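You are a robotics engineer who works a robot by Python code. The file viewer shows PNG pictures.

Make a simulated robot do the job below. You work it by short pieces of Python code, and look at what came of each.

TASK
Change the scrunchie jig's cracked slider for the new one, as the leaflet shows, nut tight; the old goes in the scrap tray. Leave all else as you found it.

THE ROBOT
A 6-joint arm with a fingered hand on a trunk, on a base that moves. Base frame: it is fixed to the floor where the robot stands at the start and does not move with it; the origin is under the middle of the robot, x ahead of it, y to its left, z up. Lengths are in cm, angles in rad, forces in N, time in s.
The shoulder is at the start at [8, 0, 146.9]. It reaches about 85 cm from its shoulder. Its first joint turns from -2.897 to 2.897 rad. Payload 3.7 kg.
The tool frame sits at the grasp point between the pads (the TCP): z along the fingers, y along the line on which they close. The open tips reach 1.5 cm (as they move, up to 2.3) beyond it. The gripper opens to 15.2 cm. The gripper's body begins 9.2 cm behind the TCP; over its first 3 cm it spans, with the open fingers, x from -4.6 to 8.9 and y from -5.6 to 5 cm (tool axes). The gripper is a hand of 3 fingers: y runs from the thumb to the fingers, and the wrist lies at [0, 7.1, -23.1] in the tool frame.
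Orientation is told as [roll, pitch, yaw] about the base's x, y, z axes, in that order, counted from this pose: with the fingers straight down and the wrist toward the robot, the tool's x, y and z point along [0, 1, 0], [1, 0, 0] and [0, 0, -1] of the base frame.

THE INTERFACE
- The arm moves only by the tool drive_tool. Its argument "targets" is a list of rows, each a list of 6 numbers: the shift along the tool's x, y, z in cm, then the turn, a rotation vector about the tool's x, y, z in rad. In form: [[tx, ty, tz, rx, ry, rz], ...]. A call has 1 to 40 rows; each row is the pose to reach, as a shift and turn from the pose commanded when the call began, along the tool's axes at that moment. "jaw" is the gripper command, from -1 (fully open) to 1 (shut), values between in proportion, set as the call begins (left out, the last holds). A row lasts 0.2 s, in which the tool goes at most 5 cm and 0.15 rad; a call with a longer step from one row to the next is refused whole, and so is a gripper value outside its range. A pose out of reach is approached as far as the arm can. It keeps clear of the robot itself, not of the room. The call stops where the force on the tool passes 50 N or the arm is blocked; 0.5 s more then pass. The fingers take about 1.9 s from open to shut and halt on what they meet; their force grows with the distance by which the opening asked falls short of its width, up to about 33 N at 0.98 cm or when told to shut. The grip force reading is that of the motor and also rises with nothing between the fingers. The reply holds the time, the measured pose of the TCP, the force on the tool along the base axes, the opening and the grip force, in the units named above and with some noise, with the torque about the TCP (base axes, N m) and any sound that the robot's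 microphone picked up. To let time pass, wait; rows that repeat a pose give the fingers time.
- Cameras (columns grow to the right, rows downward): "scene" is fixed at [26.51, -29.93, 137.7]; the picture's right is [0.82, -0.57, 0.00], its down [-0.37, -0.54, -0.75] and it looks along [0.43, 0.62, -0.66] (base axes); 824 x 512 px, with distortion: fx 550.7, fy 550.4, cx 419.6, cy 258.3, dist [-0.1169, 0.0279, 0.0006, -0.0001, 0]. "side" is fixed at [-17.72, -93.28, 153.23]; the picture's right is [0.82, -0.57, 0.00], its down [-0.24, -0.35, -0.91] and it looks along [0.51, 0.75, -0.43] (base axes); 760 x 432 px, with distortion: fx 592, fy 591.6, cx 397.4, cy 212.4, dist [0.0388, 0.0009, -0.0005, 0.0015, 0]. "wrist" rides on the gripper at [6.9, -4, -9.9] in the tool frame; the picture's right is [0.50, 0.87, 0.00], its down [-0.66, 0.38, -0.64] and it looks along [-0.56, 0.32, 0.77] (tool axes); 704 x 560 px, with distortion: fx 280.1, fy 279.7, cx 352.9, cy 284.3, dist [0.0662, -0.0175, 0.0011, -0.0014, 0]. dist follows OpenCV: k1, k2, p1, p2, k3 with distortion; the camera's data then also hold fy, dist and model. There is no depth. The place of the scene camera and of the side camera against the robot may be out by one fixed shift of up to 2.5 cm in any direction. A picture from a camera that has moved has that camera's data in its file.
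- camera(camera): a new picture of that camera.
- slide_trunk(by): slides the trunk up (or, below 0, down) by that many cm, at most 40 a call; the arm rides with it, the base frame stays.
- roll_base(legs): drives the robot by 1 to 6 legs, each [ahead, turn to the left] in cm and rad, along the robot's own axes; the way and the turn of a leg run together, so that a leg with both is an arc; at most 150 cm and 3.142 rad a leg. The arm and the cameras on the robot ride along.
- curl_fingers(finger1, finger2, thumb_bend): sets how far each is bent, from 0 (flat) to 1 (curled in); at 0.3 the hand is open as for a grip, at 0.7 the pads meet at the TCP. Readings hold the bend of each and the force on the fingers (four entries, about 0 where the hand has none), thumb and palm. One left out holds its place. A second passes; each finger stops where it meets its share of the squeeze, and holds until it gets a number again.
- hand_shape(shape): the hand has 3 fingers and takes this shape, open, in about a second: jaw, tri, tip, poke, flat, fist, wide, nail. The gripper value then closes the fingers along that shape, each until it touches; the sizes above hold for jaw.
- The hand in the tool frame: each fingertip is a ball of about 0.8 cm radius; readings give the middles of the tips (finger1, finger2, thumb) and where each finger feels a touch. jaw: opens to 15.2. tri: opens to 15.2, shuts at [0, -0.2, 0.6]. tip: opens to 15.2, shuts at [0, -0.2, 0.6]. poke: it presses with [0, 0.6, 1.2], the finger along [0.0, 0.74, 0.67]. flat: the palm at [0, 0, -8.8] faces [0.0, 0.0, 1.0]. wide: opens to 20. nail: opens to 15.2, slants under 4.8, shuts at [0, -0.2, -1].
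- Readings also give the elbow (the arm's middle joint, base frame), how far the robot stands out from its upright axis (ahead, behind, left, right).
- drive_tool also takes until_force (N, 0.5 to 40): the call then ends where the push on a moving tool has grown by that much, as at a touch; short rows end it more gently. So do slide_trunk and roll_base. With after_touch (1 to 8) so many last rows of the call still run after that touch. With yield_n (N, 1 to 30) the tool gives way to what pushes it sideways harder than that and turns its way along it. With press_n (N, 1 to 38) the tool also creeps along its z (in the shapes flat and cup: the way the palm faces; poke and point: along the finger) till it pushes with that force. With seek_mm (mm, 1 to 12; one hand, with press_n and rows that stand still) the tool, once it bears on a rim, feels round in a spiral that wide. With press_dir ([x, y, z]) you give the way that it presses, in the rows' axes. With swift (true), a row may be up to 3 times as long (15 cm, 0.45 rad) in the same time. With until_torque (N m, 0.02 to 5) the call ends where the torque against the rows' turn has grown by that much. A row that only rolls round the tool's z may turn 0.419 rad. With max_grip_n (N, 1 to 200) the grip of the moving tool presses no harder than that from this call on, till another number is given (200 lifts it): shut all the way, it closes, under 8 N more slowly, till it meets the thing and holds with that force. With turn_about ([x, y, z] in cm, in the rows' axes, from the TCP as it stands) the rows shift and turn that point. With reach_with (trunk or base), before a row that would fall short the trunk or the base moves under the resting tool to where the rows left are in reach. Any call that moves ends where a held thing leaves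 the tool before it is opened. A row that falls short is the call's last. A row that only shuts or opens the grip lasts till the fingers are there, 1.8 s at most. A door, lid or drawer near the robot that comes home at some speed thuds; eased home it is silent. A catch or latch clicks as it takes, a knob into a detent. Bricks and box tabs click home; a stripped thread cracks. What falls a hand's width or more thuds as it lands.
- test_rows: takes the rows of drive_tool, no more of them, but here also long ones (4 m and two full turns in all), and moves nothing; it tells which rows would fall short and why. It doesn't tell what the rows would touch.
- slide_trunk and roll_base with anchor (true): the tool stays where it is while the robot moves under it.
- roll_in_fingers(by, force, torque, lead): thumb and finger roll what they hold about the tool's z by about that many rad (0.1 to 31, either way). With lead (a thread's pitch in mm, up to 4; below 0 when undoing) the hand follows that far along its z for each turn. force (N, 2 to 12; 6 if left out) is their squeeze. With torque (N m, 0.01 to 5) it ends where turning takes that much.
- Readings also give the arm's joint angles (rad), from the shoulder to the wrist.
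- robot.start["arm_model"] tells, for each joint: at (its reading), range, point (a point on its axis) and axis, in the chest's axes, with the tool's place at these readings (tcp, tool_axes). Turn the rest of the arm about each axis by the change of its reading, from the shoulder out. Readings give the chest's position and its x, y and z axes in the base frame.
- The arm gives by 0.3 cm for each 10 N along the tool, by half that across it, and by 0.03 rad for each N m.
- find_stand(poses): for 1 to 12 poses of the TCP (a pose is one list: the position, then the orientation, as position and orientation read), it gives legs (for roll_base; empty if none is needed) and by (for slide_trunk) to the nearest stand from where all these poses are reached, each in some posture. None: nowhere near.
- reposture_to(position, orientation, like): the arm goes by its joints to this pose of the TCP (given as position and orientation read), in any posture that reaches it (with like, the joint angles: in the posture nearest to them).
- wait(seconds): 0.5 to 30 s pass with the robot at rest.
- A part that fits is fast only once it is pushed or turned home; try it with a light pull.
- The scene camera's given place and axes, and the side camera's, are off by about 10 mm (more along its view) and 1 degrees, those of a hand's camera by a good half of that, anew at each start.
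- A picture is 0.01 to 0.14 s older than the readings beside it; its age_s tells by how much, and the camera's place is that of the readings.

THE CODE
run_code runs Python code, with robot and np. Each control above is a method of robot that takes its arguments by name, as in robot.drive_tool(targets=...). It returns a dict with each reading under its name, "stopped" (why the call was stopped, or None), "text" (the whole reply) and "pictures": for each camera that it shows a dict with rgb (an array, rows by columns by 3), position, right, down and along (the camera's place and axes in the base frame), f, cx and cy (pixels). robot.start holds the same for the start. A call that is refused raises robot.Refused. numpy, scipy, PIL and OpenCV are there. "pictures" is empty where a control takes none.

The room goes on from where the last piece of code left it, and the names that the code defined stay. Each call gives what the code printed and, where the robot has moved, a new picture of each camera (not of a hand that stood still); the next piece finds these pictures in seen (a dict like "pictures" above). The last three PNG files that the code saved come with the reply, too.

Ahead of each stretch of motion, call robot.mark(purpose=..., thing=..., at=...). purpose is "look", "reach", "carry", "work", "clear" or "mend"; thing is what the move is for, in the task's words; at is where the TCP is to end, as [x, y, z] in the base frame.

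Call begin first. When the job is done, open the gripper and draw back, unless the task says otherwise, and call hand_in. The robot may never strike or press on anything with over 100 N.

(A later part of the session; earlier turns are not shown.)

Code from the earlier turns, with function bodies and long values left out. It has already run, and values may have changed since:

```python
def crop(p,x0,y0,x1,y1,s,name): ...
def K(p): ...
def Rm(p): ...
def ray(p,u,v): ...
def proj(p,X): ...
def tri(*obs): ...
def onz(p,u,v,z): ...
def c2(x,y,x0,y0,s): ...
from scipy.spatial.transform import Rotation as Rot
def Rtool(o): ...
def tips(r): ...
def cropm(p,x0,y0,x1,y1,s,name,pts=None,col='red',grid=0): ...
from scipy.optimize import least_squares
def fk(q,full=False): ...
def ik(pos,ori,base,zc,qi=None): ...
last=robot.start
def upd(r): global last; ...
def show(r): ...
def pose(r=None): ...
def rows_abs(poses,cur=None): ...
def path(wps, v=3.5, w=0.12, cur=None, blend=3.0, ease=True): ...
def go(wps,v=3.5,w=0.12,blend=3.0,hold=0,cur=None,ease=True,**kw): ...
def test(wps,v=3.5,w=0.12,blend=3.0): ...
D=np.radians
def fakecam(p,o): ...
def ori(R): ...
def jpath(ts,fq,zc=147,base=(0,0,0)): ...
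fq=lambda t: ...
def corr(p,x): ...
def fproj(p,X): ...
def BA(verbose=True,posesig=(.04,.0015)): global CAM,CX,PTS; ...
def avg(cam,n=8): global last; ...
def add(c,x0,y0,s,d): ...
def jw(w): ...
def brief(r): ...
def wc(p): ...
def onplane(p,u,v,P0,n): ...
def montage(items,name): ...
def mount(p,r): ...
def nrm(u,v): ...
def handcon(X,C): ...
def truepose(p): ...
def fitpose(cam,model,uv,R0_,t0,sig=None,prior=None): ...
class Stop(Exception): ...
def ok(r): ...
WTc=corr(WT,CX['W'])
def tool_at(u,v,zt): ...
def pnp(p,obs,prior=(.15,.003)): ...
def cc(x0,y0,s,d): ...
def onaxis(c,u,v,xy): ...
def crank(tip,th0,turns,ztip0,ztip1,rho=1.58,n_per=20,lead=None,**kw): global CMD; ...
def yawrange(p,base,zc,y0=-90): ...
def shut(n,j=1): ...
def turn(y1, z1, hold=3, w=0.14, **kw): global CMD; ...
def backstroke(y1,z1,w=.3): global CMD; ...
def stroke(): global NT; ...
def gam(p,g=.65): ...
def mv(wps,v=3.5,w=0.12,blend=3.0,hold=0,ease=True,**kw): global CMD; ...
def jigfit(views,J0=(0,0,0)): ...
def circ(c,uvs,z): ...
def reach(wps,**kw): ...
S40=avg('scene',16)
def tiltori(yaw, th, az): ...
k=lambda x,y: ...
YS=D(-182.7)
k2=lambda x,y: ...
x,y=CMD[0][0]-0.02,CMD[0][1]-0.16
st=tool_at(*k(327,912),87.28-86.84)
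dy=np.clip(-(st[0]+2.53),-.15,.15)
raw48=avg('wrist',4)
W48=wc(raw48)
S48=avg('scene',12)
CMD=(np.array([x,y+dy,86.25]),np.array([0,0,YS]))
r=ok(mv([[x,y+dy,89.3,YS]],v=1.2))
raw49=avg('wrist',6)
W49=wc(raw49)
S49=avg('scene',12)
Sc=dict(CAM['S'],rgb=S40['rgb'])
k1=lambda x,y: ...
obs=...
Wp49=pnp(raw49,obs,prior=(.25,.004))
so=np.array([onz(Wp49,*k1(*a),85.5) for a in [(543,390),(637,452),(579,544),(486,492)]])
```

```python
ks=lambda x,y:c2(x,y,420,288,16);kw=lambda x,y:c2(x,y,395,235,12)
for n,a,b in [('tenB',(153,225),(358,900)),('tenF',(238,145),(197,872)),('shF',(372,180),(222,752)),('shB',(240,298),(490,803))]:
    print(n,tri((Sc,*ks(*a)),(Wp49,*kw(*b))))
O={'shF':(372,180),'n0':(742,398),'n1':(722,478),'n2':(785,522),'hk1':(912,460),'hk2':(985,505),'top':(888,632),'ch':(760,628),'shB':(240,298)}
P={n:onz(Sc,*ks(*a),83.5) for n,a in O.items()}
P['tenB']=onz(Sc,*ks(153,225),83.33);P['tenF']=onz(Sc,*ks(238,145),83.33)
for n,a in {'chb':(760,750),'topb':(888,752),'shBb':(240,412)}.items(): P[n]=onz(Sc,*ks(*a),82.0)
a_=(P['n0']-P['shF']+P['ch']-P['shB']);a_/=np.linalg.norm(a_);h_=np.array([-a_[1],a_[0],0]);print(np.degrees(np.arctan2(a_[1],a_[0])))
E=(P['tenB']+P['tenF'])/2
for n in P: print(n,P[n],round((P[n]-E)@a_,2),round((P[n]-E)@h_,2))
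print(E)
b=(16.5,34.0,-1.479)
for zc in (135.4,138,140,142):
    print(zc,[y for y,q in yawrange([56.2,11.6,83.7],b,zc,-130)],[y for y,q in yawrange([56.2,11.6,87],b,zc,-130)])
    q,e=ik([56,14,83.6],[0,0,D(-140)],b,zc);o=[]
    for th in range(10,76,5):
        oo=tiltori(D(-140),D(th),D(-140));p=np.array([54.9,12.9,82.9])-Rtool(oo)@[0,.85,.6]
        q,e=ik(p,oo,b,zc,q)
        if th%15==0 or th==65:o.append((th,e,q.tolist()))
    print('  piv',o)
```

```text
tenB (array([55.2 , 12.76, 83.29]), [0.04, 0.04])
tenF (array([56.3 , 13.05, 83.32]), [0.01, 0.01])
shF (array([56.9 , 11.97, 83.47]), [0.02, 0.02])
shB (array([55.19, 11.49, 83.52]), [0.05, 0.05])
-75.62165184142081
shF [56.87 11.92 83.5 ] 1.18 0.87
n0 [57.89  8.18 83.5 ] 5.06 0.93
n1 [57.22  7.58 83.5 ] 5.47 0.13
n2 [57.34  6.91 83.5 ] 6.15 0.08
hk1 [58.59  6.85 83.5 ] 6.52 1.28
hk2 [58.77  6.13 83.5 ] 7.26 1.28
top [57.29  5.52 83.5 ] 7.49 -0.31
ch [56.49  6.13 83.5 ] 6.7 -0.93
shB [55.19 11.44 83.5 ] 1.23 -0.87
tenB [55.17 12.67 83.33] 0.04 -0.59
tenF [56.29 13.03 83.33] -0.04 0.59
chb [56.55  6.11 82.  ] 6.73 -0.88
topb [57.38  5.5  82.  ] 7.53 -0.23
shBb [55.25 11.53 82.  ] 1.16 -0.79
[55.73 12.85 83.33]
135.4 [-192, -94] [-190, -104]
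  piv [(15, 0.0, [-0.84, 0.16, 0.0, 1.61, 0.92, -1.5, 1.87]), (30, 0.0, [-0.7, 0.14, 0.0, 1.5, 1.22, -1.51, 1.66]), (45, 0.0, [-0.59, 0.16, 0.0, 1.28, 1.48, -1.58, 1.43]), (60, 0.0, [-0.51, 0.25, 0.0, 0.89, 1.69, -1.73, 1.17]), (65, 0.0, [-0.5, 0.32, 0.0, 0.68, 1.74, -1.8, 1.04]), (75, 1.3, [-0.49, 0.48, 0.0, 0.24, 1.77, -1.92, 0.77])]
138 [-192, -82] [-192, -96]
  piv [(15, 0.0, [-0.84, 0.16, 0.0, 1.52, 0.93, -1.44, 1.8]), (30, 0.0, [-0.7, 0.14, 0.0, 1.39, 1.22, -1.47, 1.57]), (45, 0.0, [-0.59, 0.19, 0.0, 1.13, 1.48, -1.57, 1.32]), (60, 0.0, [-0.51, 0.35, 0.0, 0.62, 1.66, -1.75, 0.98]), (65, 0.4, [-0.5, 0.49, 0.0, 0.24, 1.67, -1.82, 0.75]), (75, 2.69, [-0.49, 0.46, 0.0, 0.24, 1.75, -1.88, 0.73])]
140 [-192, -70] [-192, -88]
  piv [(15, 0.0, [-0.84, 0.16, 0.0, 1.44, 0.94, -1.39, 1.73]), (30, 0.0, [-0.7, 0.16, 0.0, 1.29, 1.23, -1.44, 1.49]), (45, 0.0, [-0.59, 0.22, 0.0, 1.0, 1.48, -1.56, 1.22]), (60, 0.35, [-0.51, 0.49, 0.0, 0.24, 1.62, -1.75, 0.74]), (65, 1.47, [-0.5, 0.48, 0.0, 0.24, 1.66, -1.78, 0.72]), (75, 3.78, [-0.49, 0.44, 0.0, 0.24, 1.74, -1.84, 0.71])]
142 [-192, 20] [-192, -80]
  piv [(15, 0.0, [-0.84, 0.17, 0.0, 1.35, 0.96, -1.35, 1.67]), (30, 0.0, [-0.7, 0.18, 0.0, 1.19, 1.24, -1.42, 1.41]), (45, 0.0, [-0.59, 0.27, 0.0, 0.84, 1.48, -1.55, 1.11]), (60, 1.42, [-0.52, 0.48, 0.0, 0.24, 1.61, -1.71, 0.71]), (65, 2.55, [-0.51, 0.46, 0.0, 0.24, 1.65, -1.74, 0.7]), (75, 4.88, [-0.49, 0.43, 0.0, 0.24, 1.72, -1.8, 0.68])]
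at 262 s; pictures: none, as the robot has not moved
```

```python
for zc in (140,141,142):
    print(zc,[[y for y,q in yawrange([56.05,11.6,z],b,zc,-130)] for z in (83.7,85,86)],[y for y,q in yawrange([56.4,11.6,83.9],b,zc,-130)])
    for az in (-155,-165):
        q,e=ik([56,12,83.6],[0,0,D(az)],b,zc);o=[]
        for th in list(range(10,66,5))+[68]:
            oo=tiltori(D(az),D(th),D(az));p=np.array([54.2,11.2,82.9])-Rtool(oo)@[0,.85,.6]
            q,e=ik(p,oo,b,zc,q)
            if th in(30,60,68):o.append((th,e,q.tolist()))
        print('  piv',az,o)
for zc in (132,134,136):
    q,e=ik([65.1,5.5,89],[0,0,D(-182)],b,zc)
    for th in (10,23):
        oo=tiltori(D(-182.3),D(th),D(-2.3));p=np.array([65.14,5.4,88.1])-Rtool(oo)@[0,.85,.6]
        q,e=ik(p,oo,b,zc,q)
    print('ins',zc,e,q)
# table edge near the post, from the scene camera
print([onz(Sc,*c2(x,y,340,170,5),82.0) for x,y in [(0,425),(200,670),(385,897)]])
```

```text
140 [[-192, -70], [-192, -80], [-192, -84]] [-192, -70]
  piv -155 [(30, 0.0, [-0.68, 0.04, 0.0, 1.44, 1.23, -1.23, 1.6]), (60, 0.0, [-0.47, 0.19, 0.0, 0.78, 1.78, -1.57, 0.95]), (68, 0.45, [-0.45, 0.39, 0.0, 0.24, 1.84, -1.75, 0.64])]
  piv -165 [(30, 0.0, [-0.72, -0.04, 0.0, 1.53, 1.21, -1.03, 1.7]), (60, 0.0, [-0.5, 0.04, 0.0, 0.98, 1.9, -1.39, 0.96]), (68, 0.0, [-0.48, 0.16, 0.0, 0.63, 2.01, -1.58, 0.74])]
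141 [[-192, -60], [-192, -74], [-192, -80]] [-192, -58]
  piv -155 [(30, 0.0, [-0.68, 0.05, 0.0, 1.39, 1.25, -1.22, 1.56]), (60, 0.0, [-0.47, 0.23, 0.0, 0.66, 1.78, -1.59, 0.88]), (68, 1.01, [-0.45, 0.39, 0.0, 0.24, 1.83, -1.73, 0.62])]
  piv -165 [(30, 0.0, [-0.72, -0.03, 0.0, 1.49, 1.23, -1.02, 1.65]), (60, 0.0, [-0.5, 0.07, 0.0, 0.89, 1.91, -1.41, 0.9]), (68, 0.0, [-0.48, 0.25, 0.0, 0.42, 2.0, -1.64, 0.63])]
142 [[-194, 20], [-192, -64], [-192, -74]] [-192, 20]
  piv -155 [(30, 0.0, [-0.68, 0.06, 0.0, 1.34, 1.26, -1.2, 1.52]), (60, 0.0, [-0.47, 0.3, 0.0, 0.48, 1.78, -1.61, 0.77]), (68, 1.58, [-0.45, 0.38, 0.0, 0.24, 1.83, -1.71, 0.61])]
  piv -165 [(30, 0.0, [-0.72, -0.02, 0.0, 1.44, 1.26, -1.0, 1.61]), (60, 0.0, [-0.5, 0.1, 0.0, 0.79, 1.92, -1.43, 0.84]), (68, 0.43, [-0.48, 0.32, 0.0, 0.24, 1.99, -1.66, 0.53])]
ins 132 0.0 [-1.1   0.91  0.    0.74  0.1  -1.37  2.79]
ins 134 0.0 [-1.1   0.92  0.    0.63  0.1  -1.28  2.78]
ins 136 0.0 [-1.1   0.96  0.    0.47  0.11 -1.15  2.77]
[array([50.44, 29.5 , 82.  ]), array([50.14, 17.29, 82.  ]), array([49.88,  7.84, 82.  ])]
at 262 s; pictures: none, as the robot has not moved
```

```python
robot.mark(purpose='mend',thing='post',at=[55.95,11.6,83.7])
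r=ok(upd(robot.slide_trunk(by=4.6))); CMD=(CMD[0]+[0,0,4.6],CMD[1]); print(r['chest position'])
wp=[[58.5,10.5,90.0,D(-125)],[55.95,11.55,87.2,D(-95)],[55.95,11.55,85.6,D(-86)]]
print(reach(wp))
r=ok(mv(wp,v=2.2,w=.14,blend=2,jaw=jw(3.6)))
print(r['bend'])
raw50=avg('wrist',6);W50=wc(raw50);print(truepose(raw50))
for n in P: PTS['q_'+n]=P[n]
cropm(W50,200,100,500,400,4,'c1.png',pts=[P[n] for n in P]+[PTS['bdNR'],PTS['railN']],grid=20)
```

```text
None t 262.8 p [64.26, 8.38, 93.74] [-0.002, -0.005, 3.1] F [0.0, -0.3, 0.6] M [-0.02, -0.03, -0.03] w 5.98 g 0.0 [0.1, 0.0, 0.0, 0.1, 0.0, 0.0] [[3.3, 1.91, 0.6], [-3.22, 1.92, 0.56], [-0.03, -3.88, 0.6]] []
[16.35, 33.99, 139.81]
(True, 'every row is in reach')
None t 266.0 p [56.01, 11.62, 85.62] [-0.001, 0.003, -1.499] F [0.4, 0.0, 0.6] M [0.01, -0.03, -0.01] w 3.56 g 0.1 [0.0, 0.0, 0.1, 0.0, 0.1, 0.0] [[2.2, 1.23, 0.59], [-2.21, 1.3, 0.64], [0.04, -2.61, 0.57]] ["joints allow a turn about the tool's z of: [1.745, 0.0]"]
[0.61, 0.61, 0.6]
(array([56.02807097, 11.62093876, 85.70777034]), array([ 7.44217244e-04,  4.29200863e-03, -1.49968164e+00]))
at 266 s; pictures: scene, wrist, side, c1.png
```

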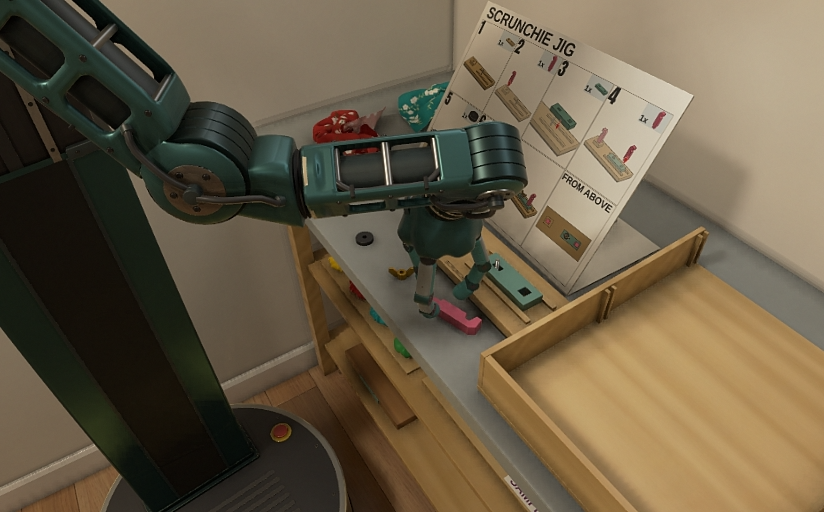

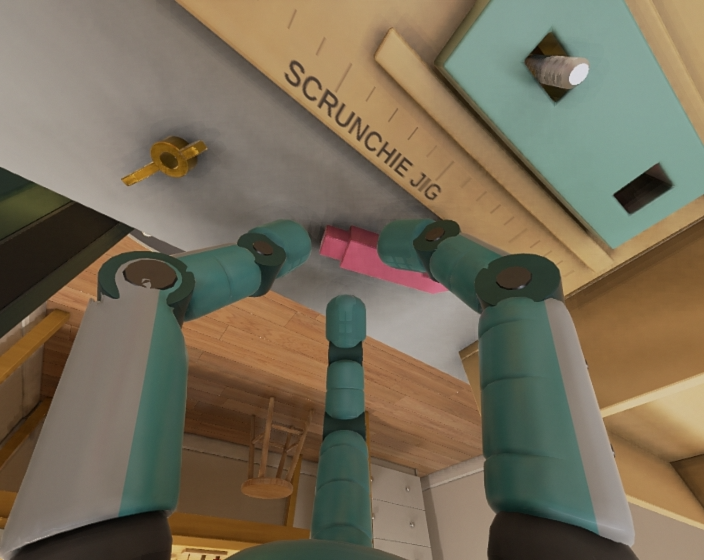

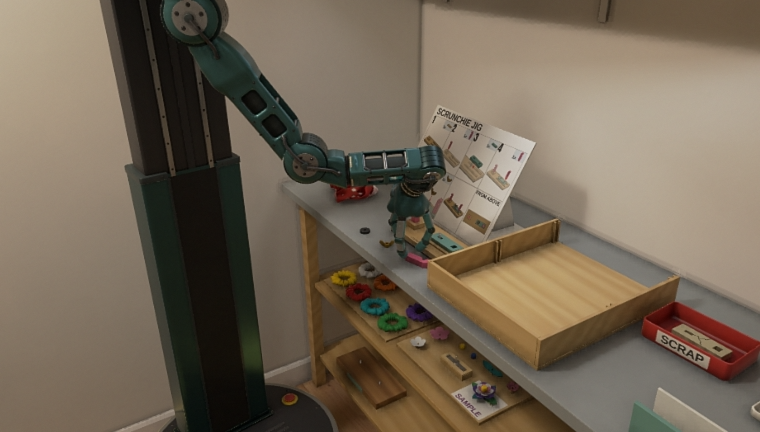

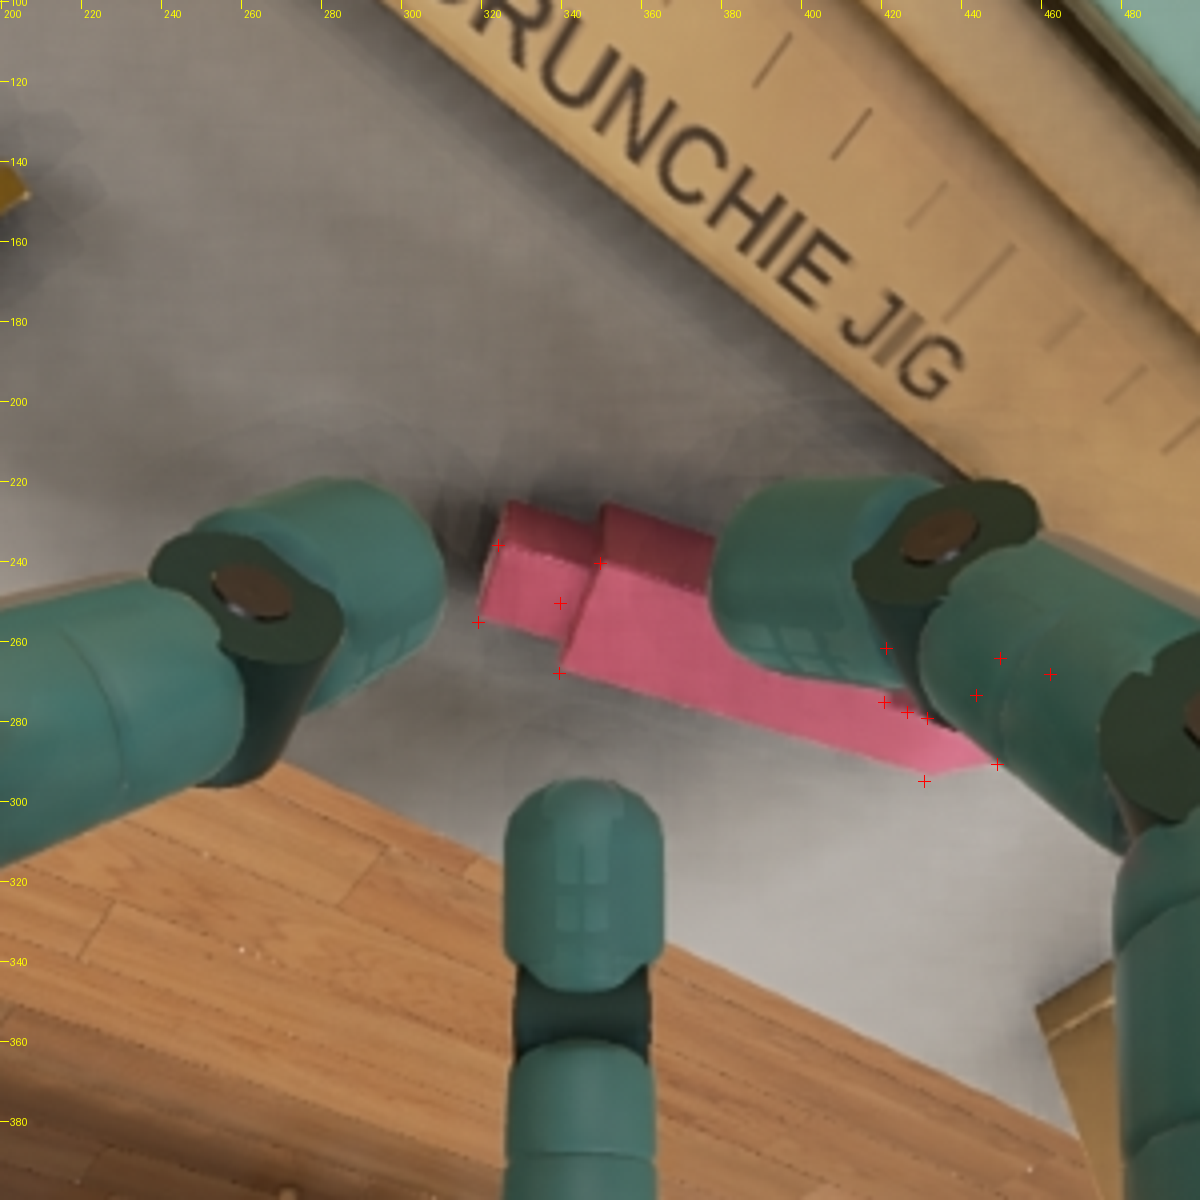

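```python
print([onz(W50,*c2(x,y,200,100,4),84.08) for x,y in [(385,0),(700,250),(975,470)]])
r=mv([[55.95,11.6,84.6,D(-78)],[55.95,11.6,83.72,D(-75.8)]],v=0.45,w=.08,blend=.4,until_force=2.0);brief(r)
print(tips(r).round(2))
raw51=avg('wrist',4);W51=wc(raw51);print(truepose(raw51))
cropm(W51,250,170,470,370,5,'c1.png',pts=[P[n] for n in P],grid=20)
Sc=dict(CAM['S'],rgb=avg('scene',8)['rgb']);cropm(Sc,390,250,510,350,8,'c2.png',grid=10)
```

```text
[array([60.62, 16.58, 84.08]), array([60.55, 13.25, 84.08]), array([60.41,  9.41, 84.08])]
stopped in row 6: the force on the tool changed by as much as was asked; the commanded pose now lies on the row's line, as far along as the tool got t 267.7 p [55.97, 11.74, 84.14] [0.002, 0.003, -1.335] F [-1.0, 0.6, 1.2] M [-0.03, -0.02, 0.01] w 3.51 g 0.1 [0.8, 0.0, 0.0, 0.0, 0.0, 0.1] [[2.2, 1.23, 0.59], [-2.21, 1.3, 0.64], [0.04, -2.61, 0.57]] ['touch: [[3.93, 2.05, 0.09], -, -]', "joints allow a turn about the tool's z of: [1.92, 0.0]", "stopped in row 6: the force on the tool changed by as much as was asked; the commanded pose now lies on the row's line, as far along as the tool got"]
[[58.4  11.06 83.55]
 [54.13  9.96 83.49]
 [55.4  14.29 83.58]]
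(array([55.77718219, 11.68049082, 84.15104674]), array([ 0.00433411,  0.00478348, -1.33532357]))
at 268 s; pictures: scene, wrist, side, c1.png, c2.png
```

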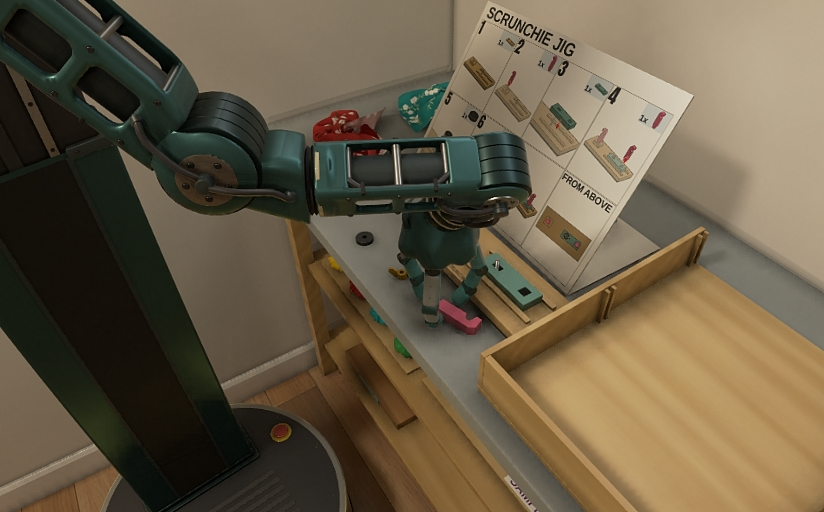

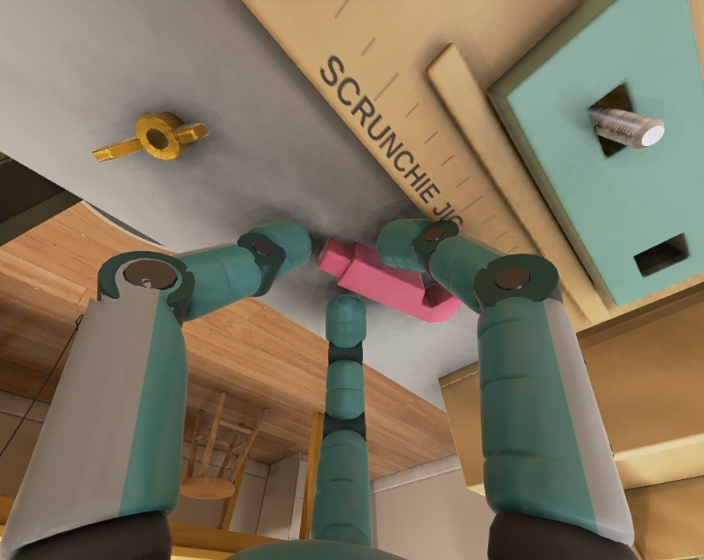

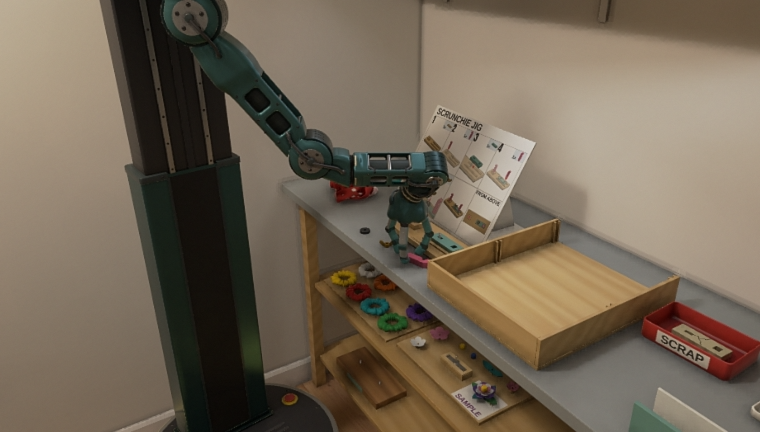

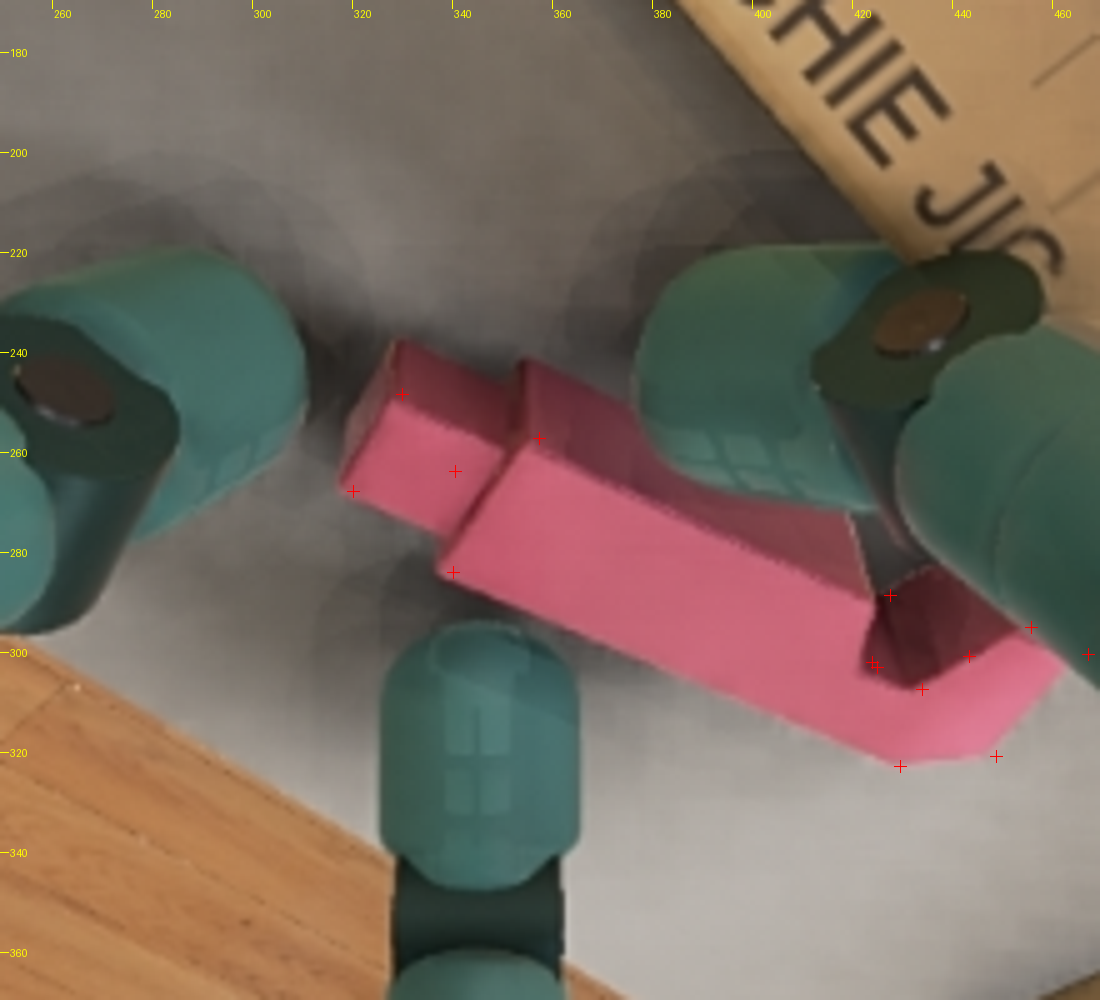

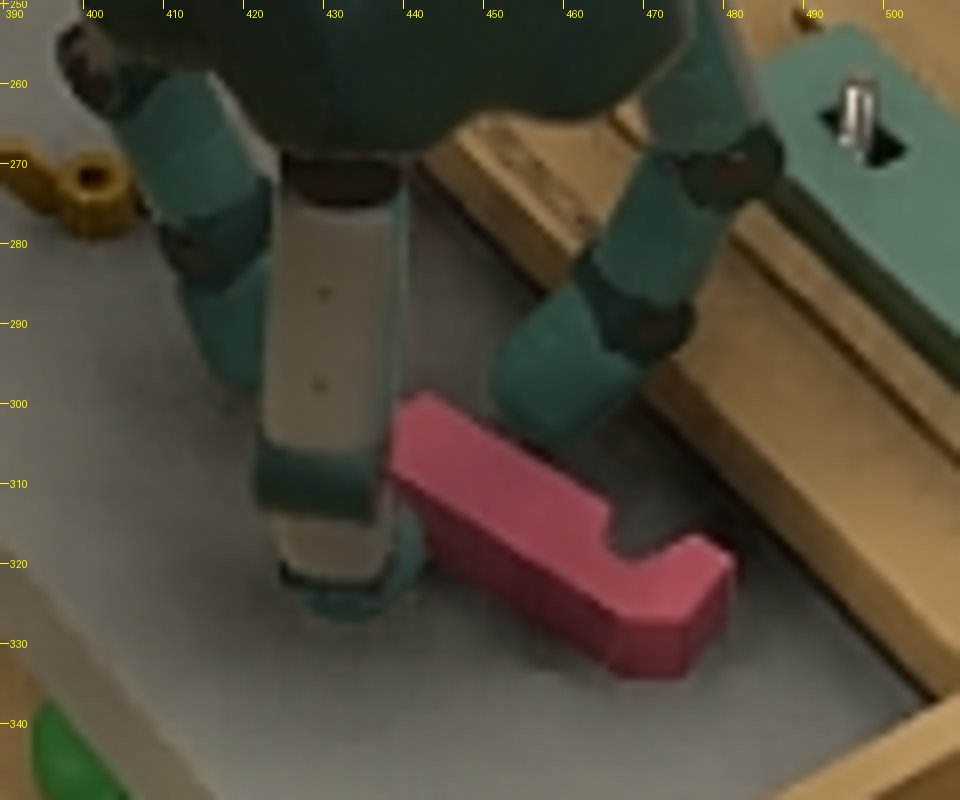

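```python
CMD=(np.array([55.93,11.62,84.08]),np.array([0,0,D(-76.6)]))
r=mv([[55.78,11.6,84.08,D(-76.2)],[55.68,11.58,83.72,D(-75.8)]],v=0.15,w=.08,blend=.05,until_force=2.0,jaw=jw(2.9),max_grip_n=6);brief(r);print(r['bend'])
if r['stopped'] is None:
    r=ok(upd(robot.curl_fingers(finger1=0.69,finger2=0.69)));print(r['bend'])
raw52=avg('wrist',4);W52=wc(raw52);print(truepose(raw52))
cropm(W52,220,170,490,370,4,'c1.png',pts=[P[n] for n in P],grid=20)
Sc=dict(CAM['S'],rgb=avg('scene',8)['rgb']);cropm(Sc,390,250,510,350,8,'c2.png',grid=10)
```

```text
None t 268.9 p [55.64, 11.75, 83.8] [0.003, 0.004, -1.318] F [0.2, -0.3, 0.5] M [-0.02, 0.0, -0.01] w 2.91 g 0.1 [0.6, 0.0, 0.1, 0.1, 0.0, 0.0] [[2.0, 1.04, 0.62], [-2.01, 1.24, 0.6], [0.04, -2.31, 0.59]] ['touch: [[4.12, 2.15, -0.42], -, -]', "joints allow a turn about the tool's z of: [2.094, 0.0]"]
[0.62, 0.62, 0.62]
None t 270.2 p [55.66, 11.74, 83.77] [0.001, 0.004, -1.318] F [-0.2, 0.3, 0.1] M [0.0, -0.03, -0.05] w 2.27 g 0.3 [0.5, 0.5, 0.0, 0.0, 0.0, 0.0] [[1.82, 1.0, 0.61], [-1.41, 0.9, 0.66], [0.04, -2.31, 0.59]] ['mean force: [0.12, 0.16, 0.12]', 'touch: [[1.05, 0.99, 0.56], [-0.88, 0.85, 0.73], -]']
[0.63, 0.65, 0.62]
(array([55.66380518, 11.79747936, 83.94797611]), array([ 0.00407587,  0.00348231, -1.31789241]))
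at 270 s; pictures: scene, wrist, side, c1.png, c2.png
```

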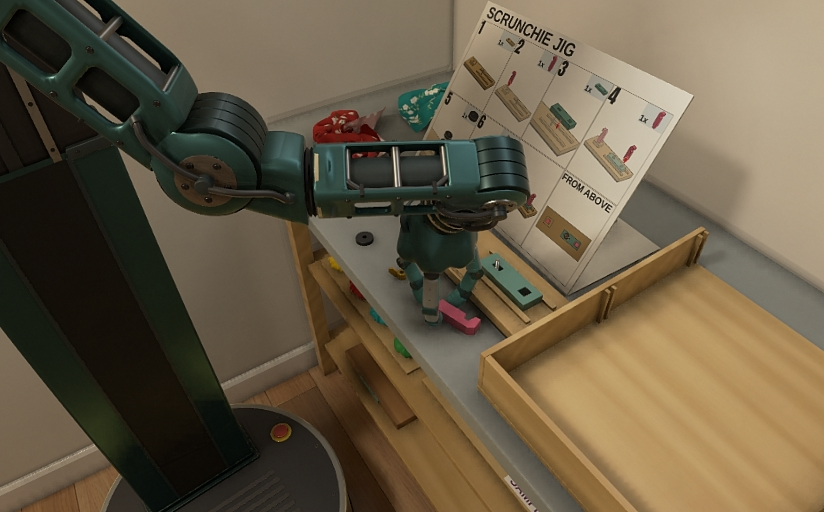

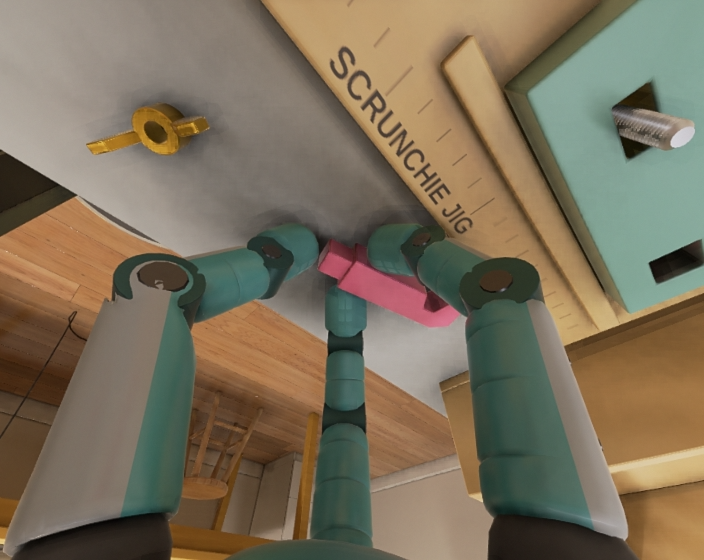

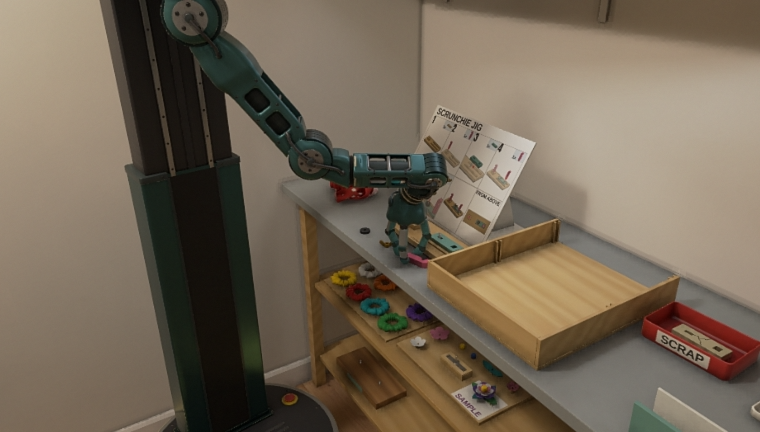

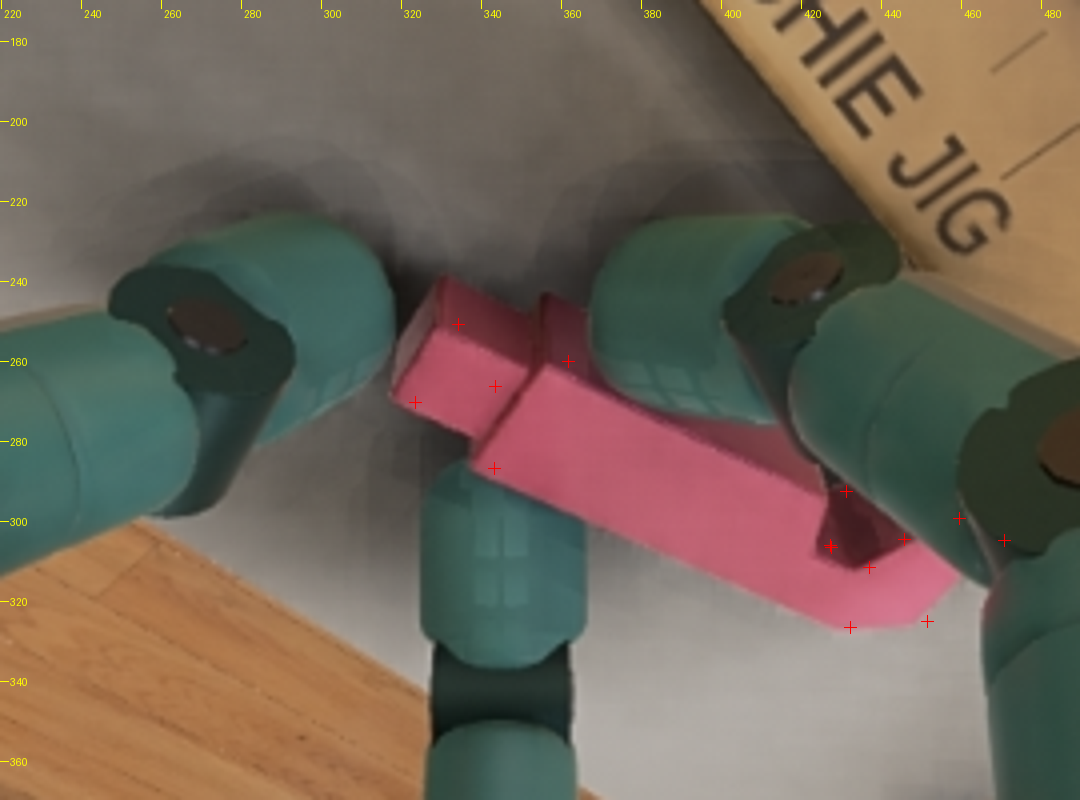

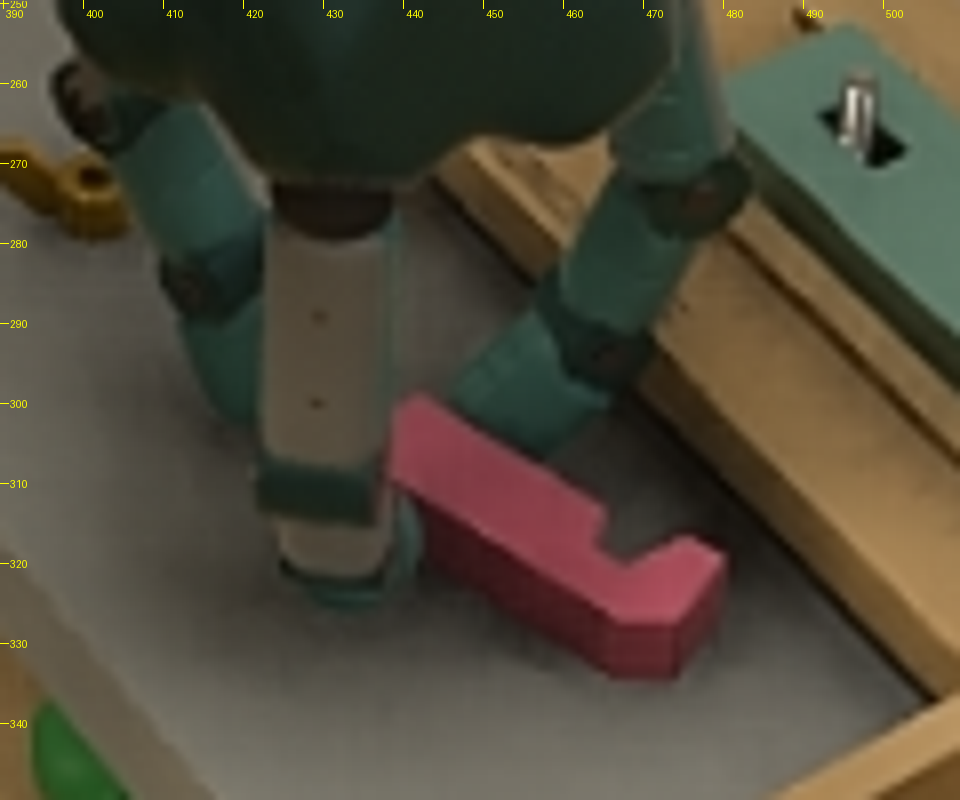

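```python
r=ok(upd(robot.curl_fingers(finger1=0.8,finger2=0.8)));print(r['bend'])
```

```text
None t 271.1 p [55.65, 11.75, 83.76] [0.001, 0.004, -1.318] F [0.1, -0.1, -0.6] M [-0.01, 0.02, 0.02] w 2.2 g 2.7 [2.9, 2.9, 0.0, 0.0, 0.1, 0.0] [[1.7, 1.01, 0.62], [-1.44, 0.78, 0.62], [0.04, -2.31, 0.59]] ['mean force: [0.08, -0.51, 0.1]', 'touch: [[1.08, 1.02, 0.59], [-0.74, 0.82, 0.64], -]']
[0.64, 0.66, 0.62]
at 271 s; pictures: scene, wrist, side
```

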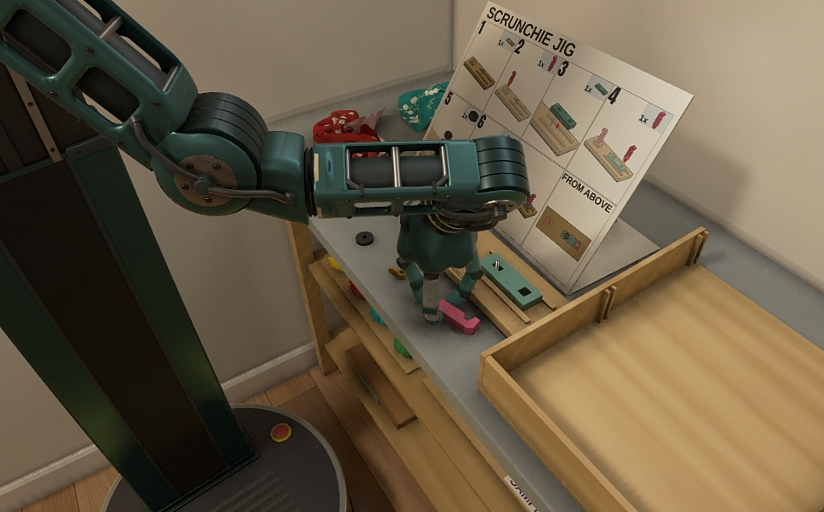

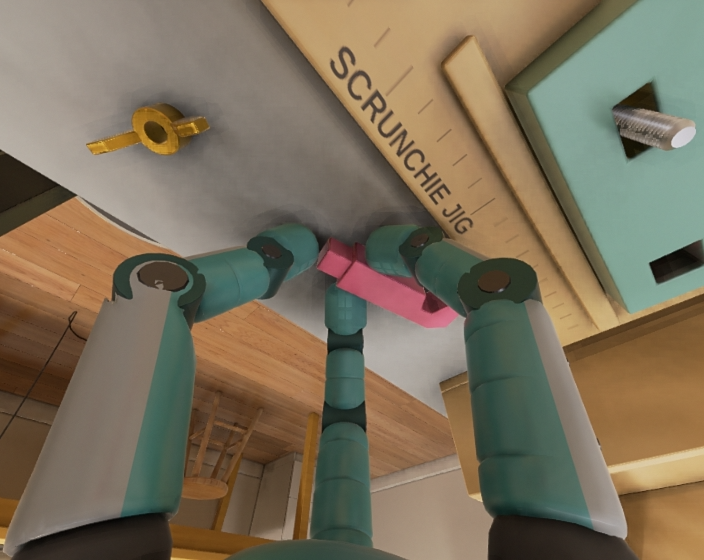

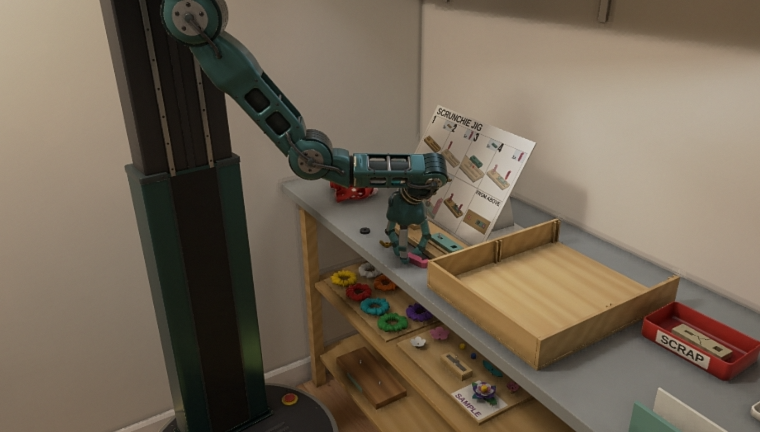

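```python
robot.mark(purpose='mend',thing='post',at=[55.9,13.2,84.1])
wp=[[55.6,11.7,84.1,D(-82)],[55.7,12.5,84.1,D(-120)],[55.9,13.2,84.1,D(-161)]]
r=mv(wp,v=1.0,w=.11,blend=.4,until_force=3.0);brief(r)
raw53=avg('wrist',4);W53=wc(raw53);print(truepose(raw53))
cropm(W53,220,170,490,370,4,'c1.png',grid=20)
S53=dict(CAM['S'],rgb=avg('scene',8)['rgb']);cropm(S53,360,240,500,350,8,'c2.png',grid=10)
```

```text
None t 274.5 p [55.82, 13.35, 84.29] [-0.002, -0.002, -2.8] F [0.4, -0.1, -0.2] M [0.0, 0.02, 0.04] w 2.2 g 2.8 [3.0, 3.0, 0.0, 0.0, 0.0, 0.0] [[1.7, 1.01, 0.62], [-1.34, 0.87, 0.55], [0.04, -2.31, 0.59]] ['touch: [[1.11, 1.03, 0.62], [-0.73, 0.82, 0.54], -]', "joints allow a turn about the tool's z of: [0.524, -1.571]"]
(array([55.86553544, 13.3736854 , 84.23833823]), array([-1.51616894e-03, -1.95098100e-03, -2.79970948e+00]))
at 274 s; pictures: scene, wrist, side, c1.png, c2.png
```

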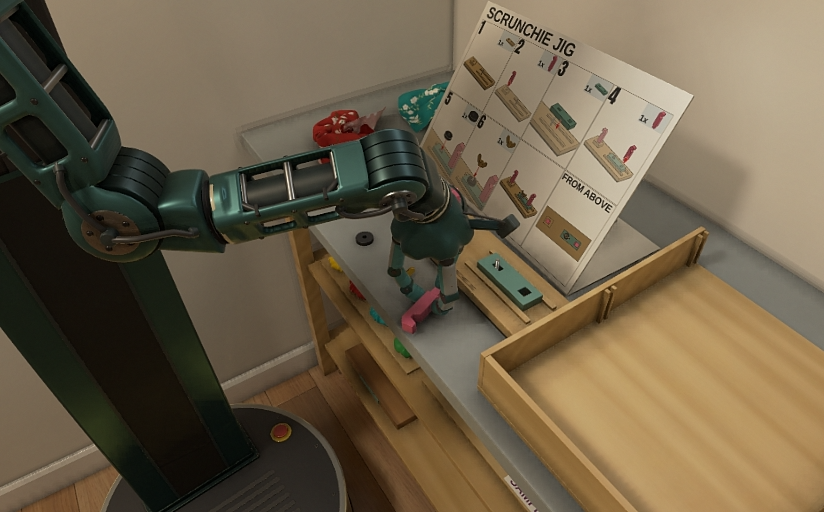

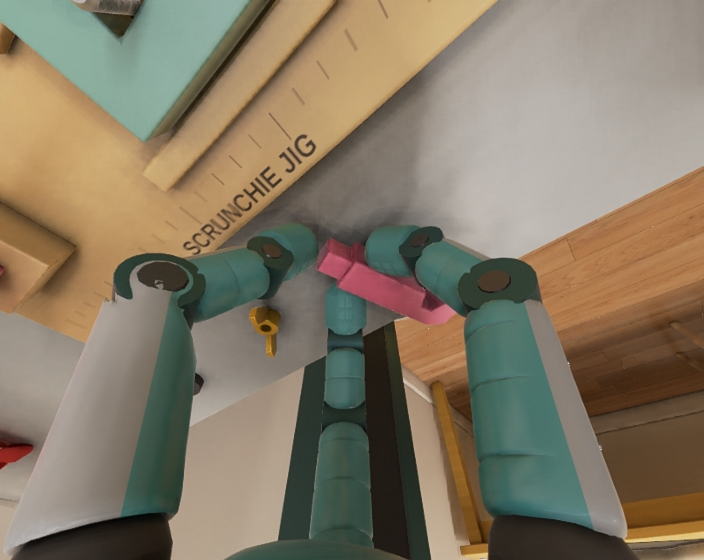

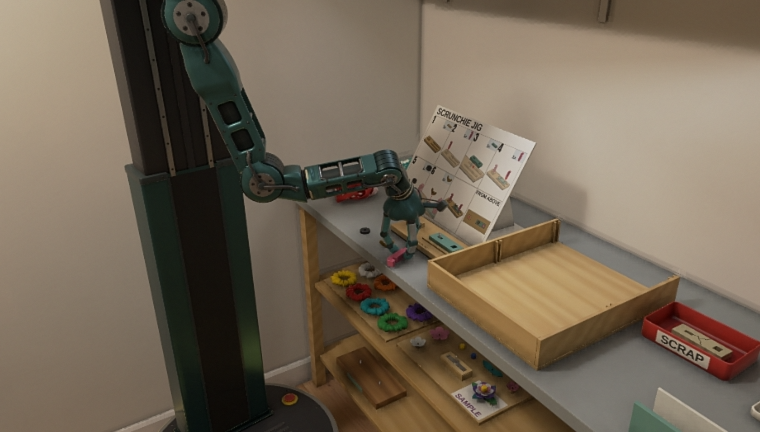

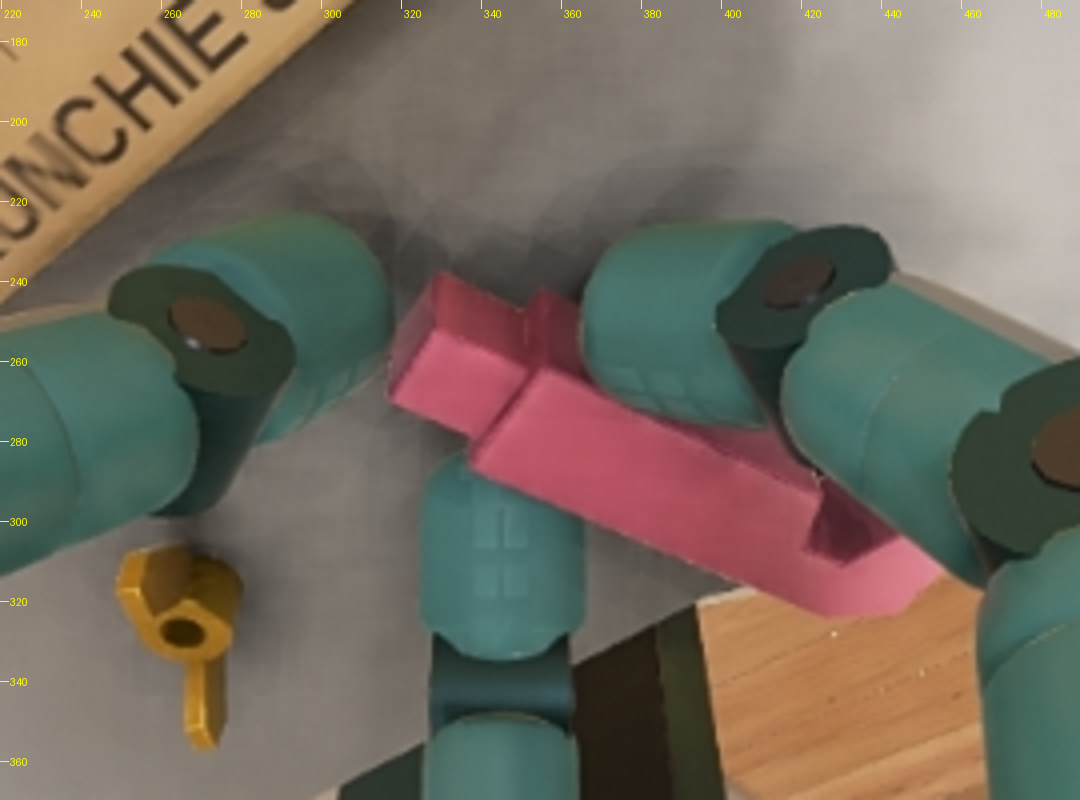

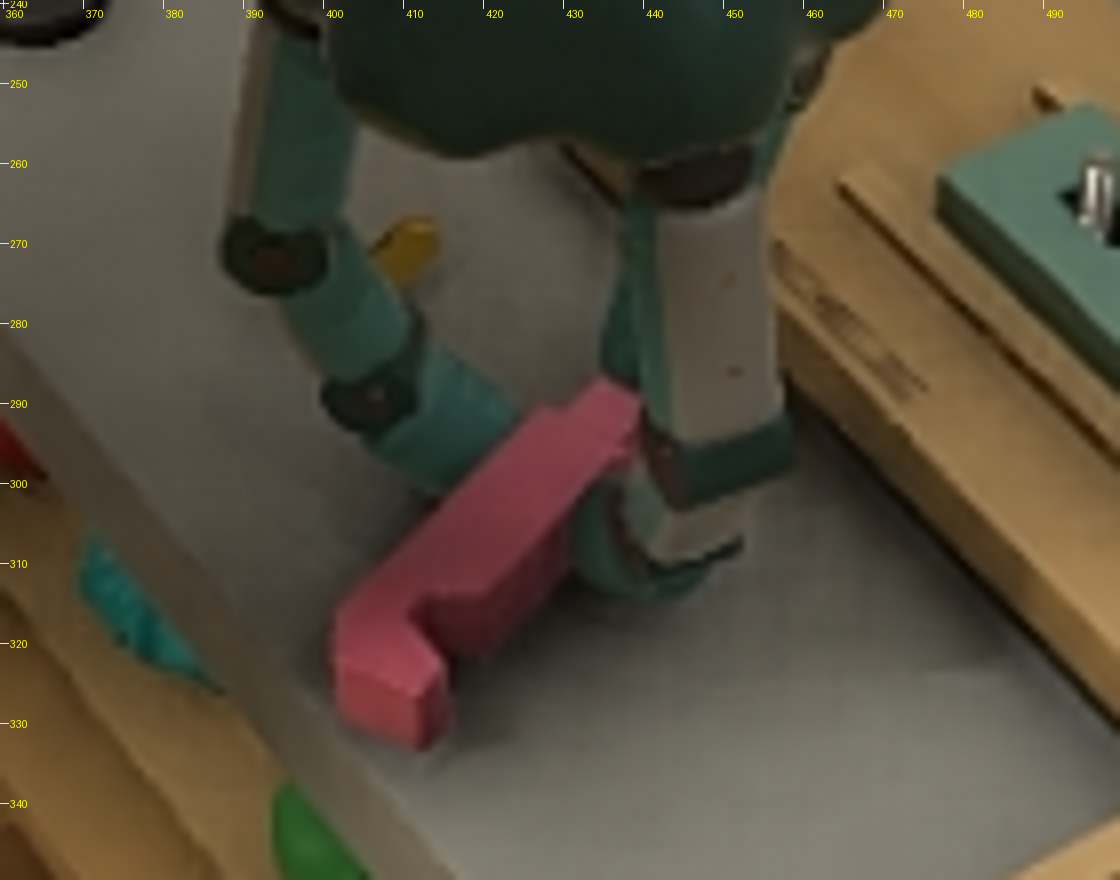

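```python
PM={'shF':(1.2,.89),'n0':(5.06,.89),'n1':(5.47,.1),'n2':(6.15,.08),'hk1':(6.52,1.28),'hk2':(7.26,1.28),'top':(7.5,-.28),'ch':(6.7,-.89),'shB':(1.2,-.89)}
MOD={}
for n,(a,h) in PM.items(): MOD[n]=(a,h,.76);MOD[n+'_']=(a,h,-.76)
for n,(a,h) in {'tenF':(0,.6),'tenB':(0,-.6)}.items(): MOD[n]=(a,h,.6);MOD[n+'_']=(a,h,-.6)
def fitpost(views,R0_,t0):
    def f(x):
        R=Rot.from_rotvec(x[3:]).as_matrix()@R0_;r=[]
        for cam,obs,w in views:
            X=np.array([MOD[n] for n in obs])@R.T+t0+x[:3];r+=list(((fproj(cam,X)-np.array(list(obs.values())))*w).ravel())
        return np.r_[r,x*1e-3]
    s=least_squares(f,np.zeros(6));sd=np.sqrt(np.diag(np.linalg.inv(s.jac.T@s.jac)))*.5
    R=Rot.from_rotvec(s.x[3:]).as_matrix()@R0_;t=t0+s.x[:3]
    print('end',t.round(2),'a',R[:,0].round(3),'h',R[:,1].round(3),'res',np.abs(s.fun).max().round(1),'sd',sd.round(3));return t,R
def postR(az): return Rot.from_euler('z',az).as_matrix()
k=lambda x,y:c2(x,y,220,170,4)
o52={'tenF':k(436,328),'tenB':k(391,398),'tenF_':k(444,275),'shF':k(546,365),'shB':k(470,466),'shF_':k(545,293),'n0':k(826,495),'n1':k(814,553),'n2':k(852,568),'ch':k(838,629),'top':k(912,622)}
o53={'tenF':k(434,330),'tenB':k(388,400),'tenF_':k(442,273),'shF':k(543,368),'shB':k(468,468),'shF_':k(542,290),'n0':k(820,493),'n1':k(803,548),'n2':k(838,563),'ch':k(824,617),'top':k(897,611)}
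Rt0=np.array([[0,1,0],[1,0,0],[0,0,-1.]])
for o in (o52,o53): t,R=fitpost([(WTc,o,1)],Rt0,np.array([0,-1.4,1.]))
ks=lambda x,y:c2(x,y,360,240,8)
os_={'tenB':ks(603,378),'shB':ks(535,408),'ch':ks(335,612),'top':ks(334,672),'hk2':ks(420,693),'hk1':ks(443,662),'n0':ks(485,590),'n2':ks(408,618),'hk2_':ks(424,752),'top_':ks(337,728),'n0_':ks(487,655)}
t,R=fitpost([(S53,os_,1)],postR(D(-161)),np.array([57.2,13.7,83.2]))
t,R=fitpost([(S53,os_,1),(W53,o53,1)],postR(D(-161)),np.array([57.2,13.7,83.2]))
print('head bottom',t+R@[7.4,0,-.76],'tenon',t+R@[1.2,0,-.76])
```

```text
end [ 0.11 -1.17  1.31] a [ 0.014  1.    -0.026] h [ 1.    -0.014 -0.003] res 1.4 sd [0.046 0.026 0.072 0.009 0.015 0.006]
end [ 0.13 -1.22  1.26] a [-0.007  1.     0.02 ] h [ 0.999  0.008 -0.041] res 1.1 sd [0.047 0.026 0.074 0.008 0.014 0.006]
end [56.99 13.19 83.75] a [-0.948 -0.314 -0.051] h [ 0.313 -0.949  0.042] res 1.3 sd [0.379 0.545 0.664 0.026 0.022 0.012]
end [57.19 13.54 83.23] a [-0.948 -0.315 -0.042] h [ 0.314 -0.949  0.038] res 1.4 sd [0.017 0.02  0.036 0.012 0.006 0.004]
head bottom [50.21577201 11.1912729  82.16084256] tenon [56.09414311 13.14534052 82.41847203]
at 274 s; pictures: none, as the robot has not moved
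```

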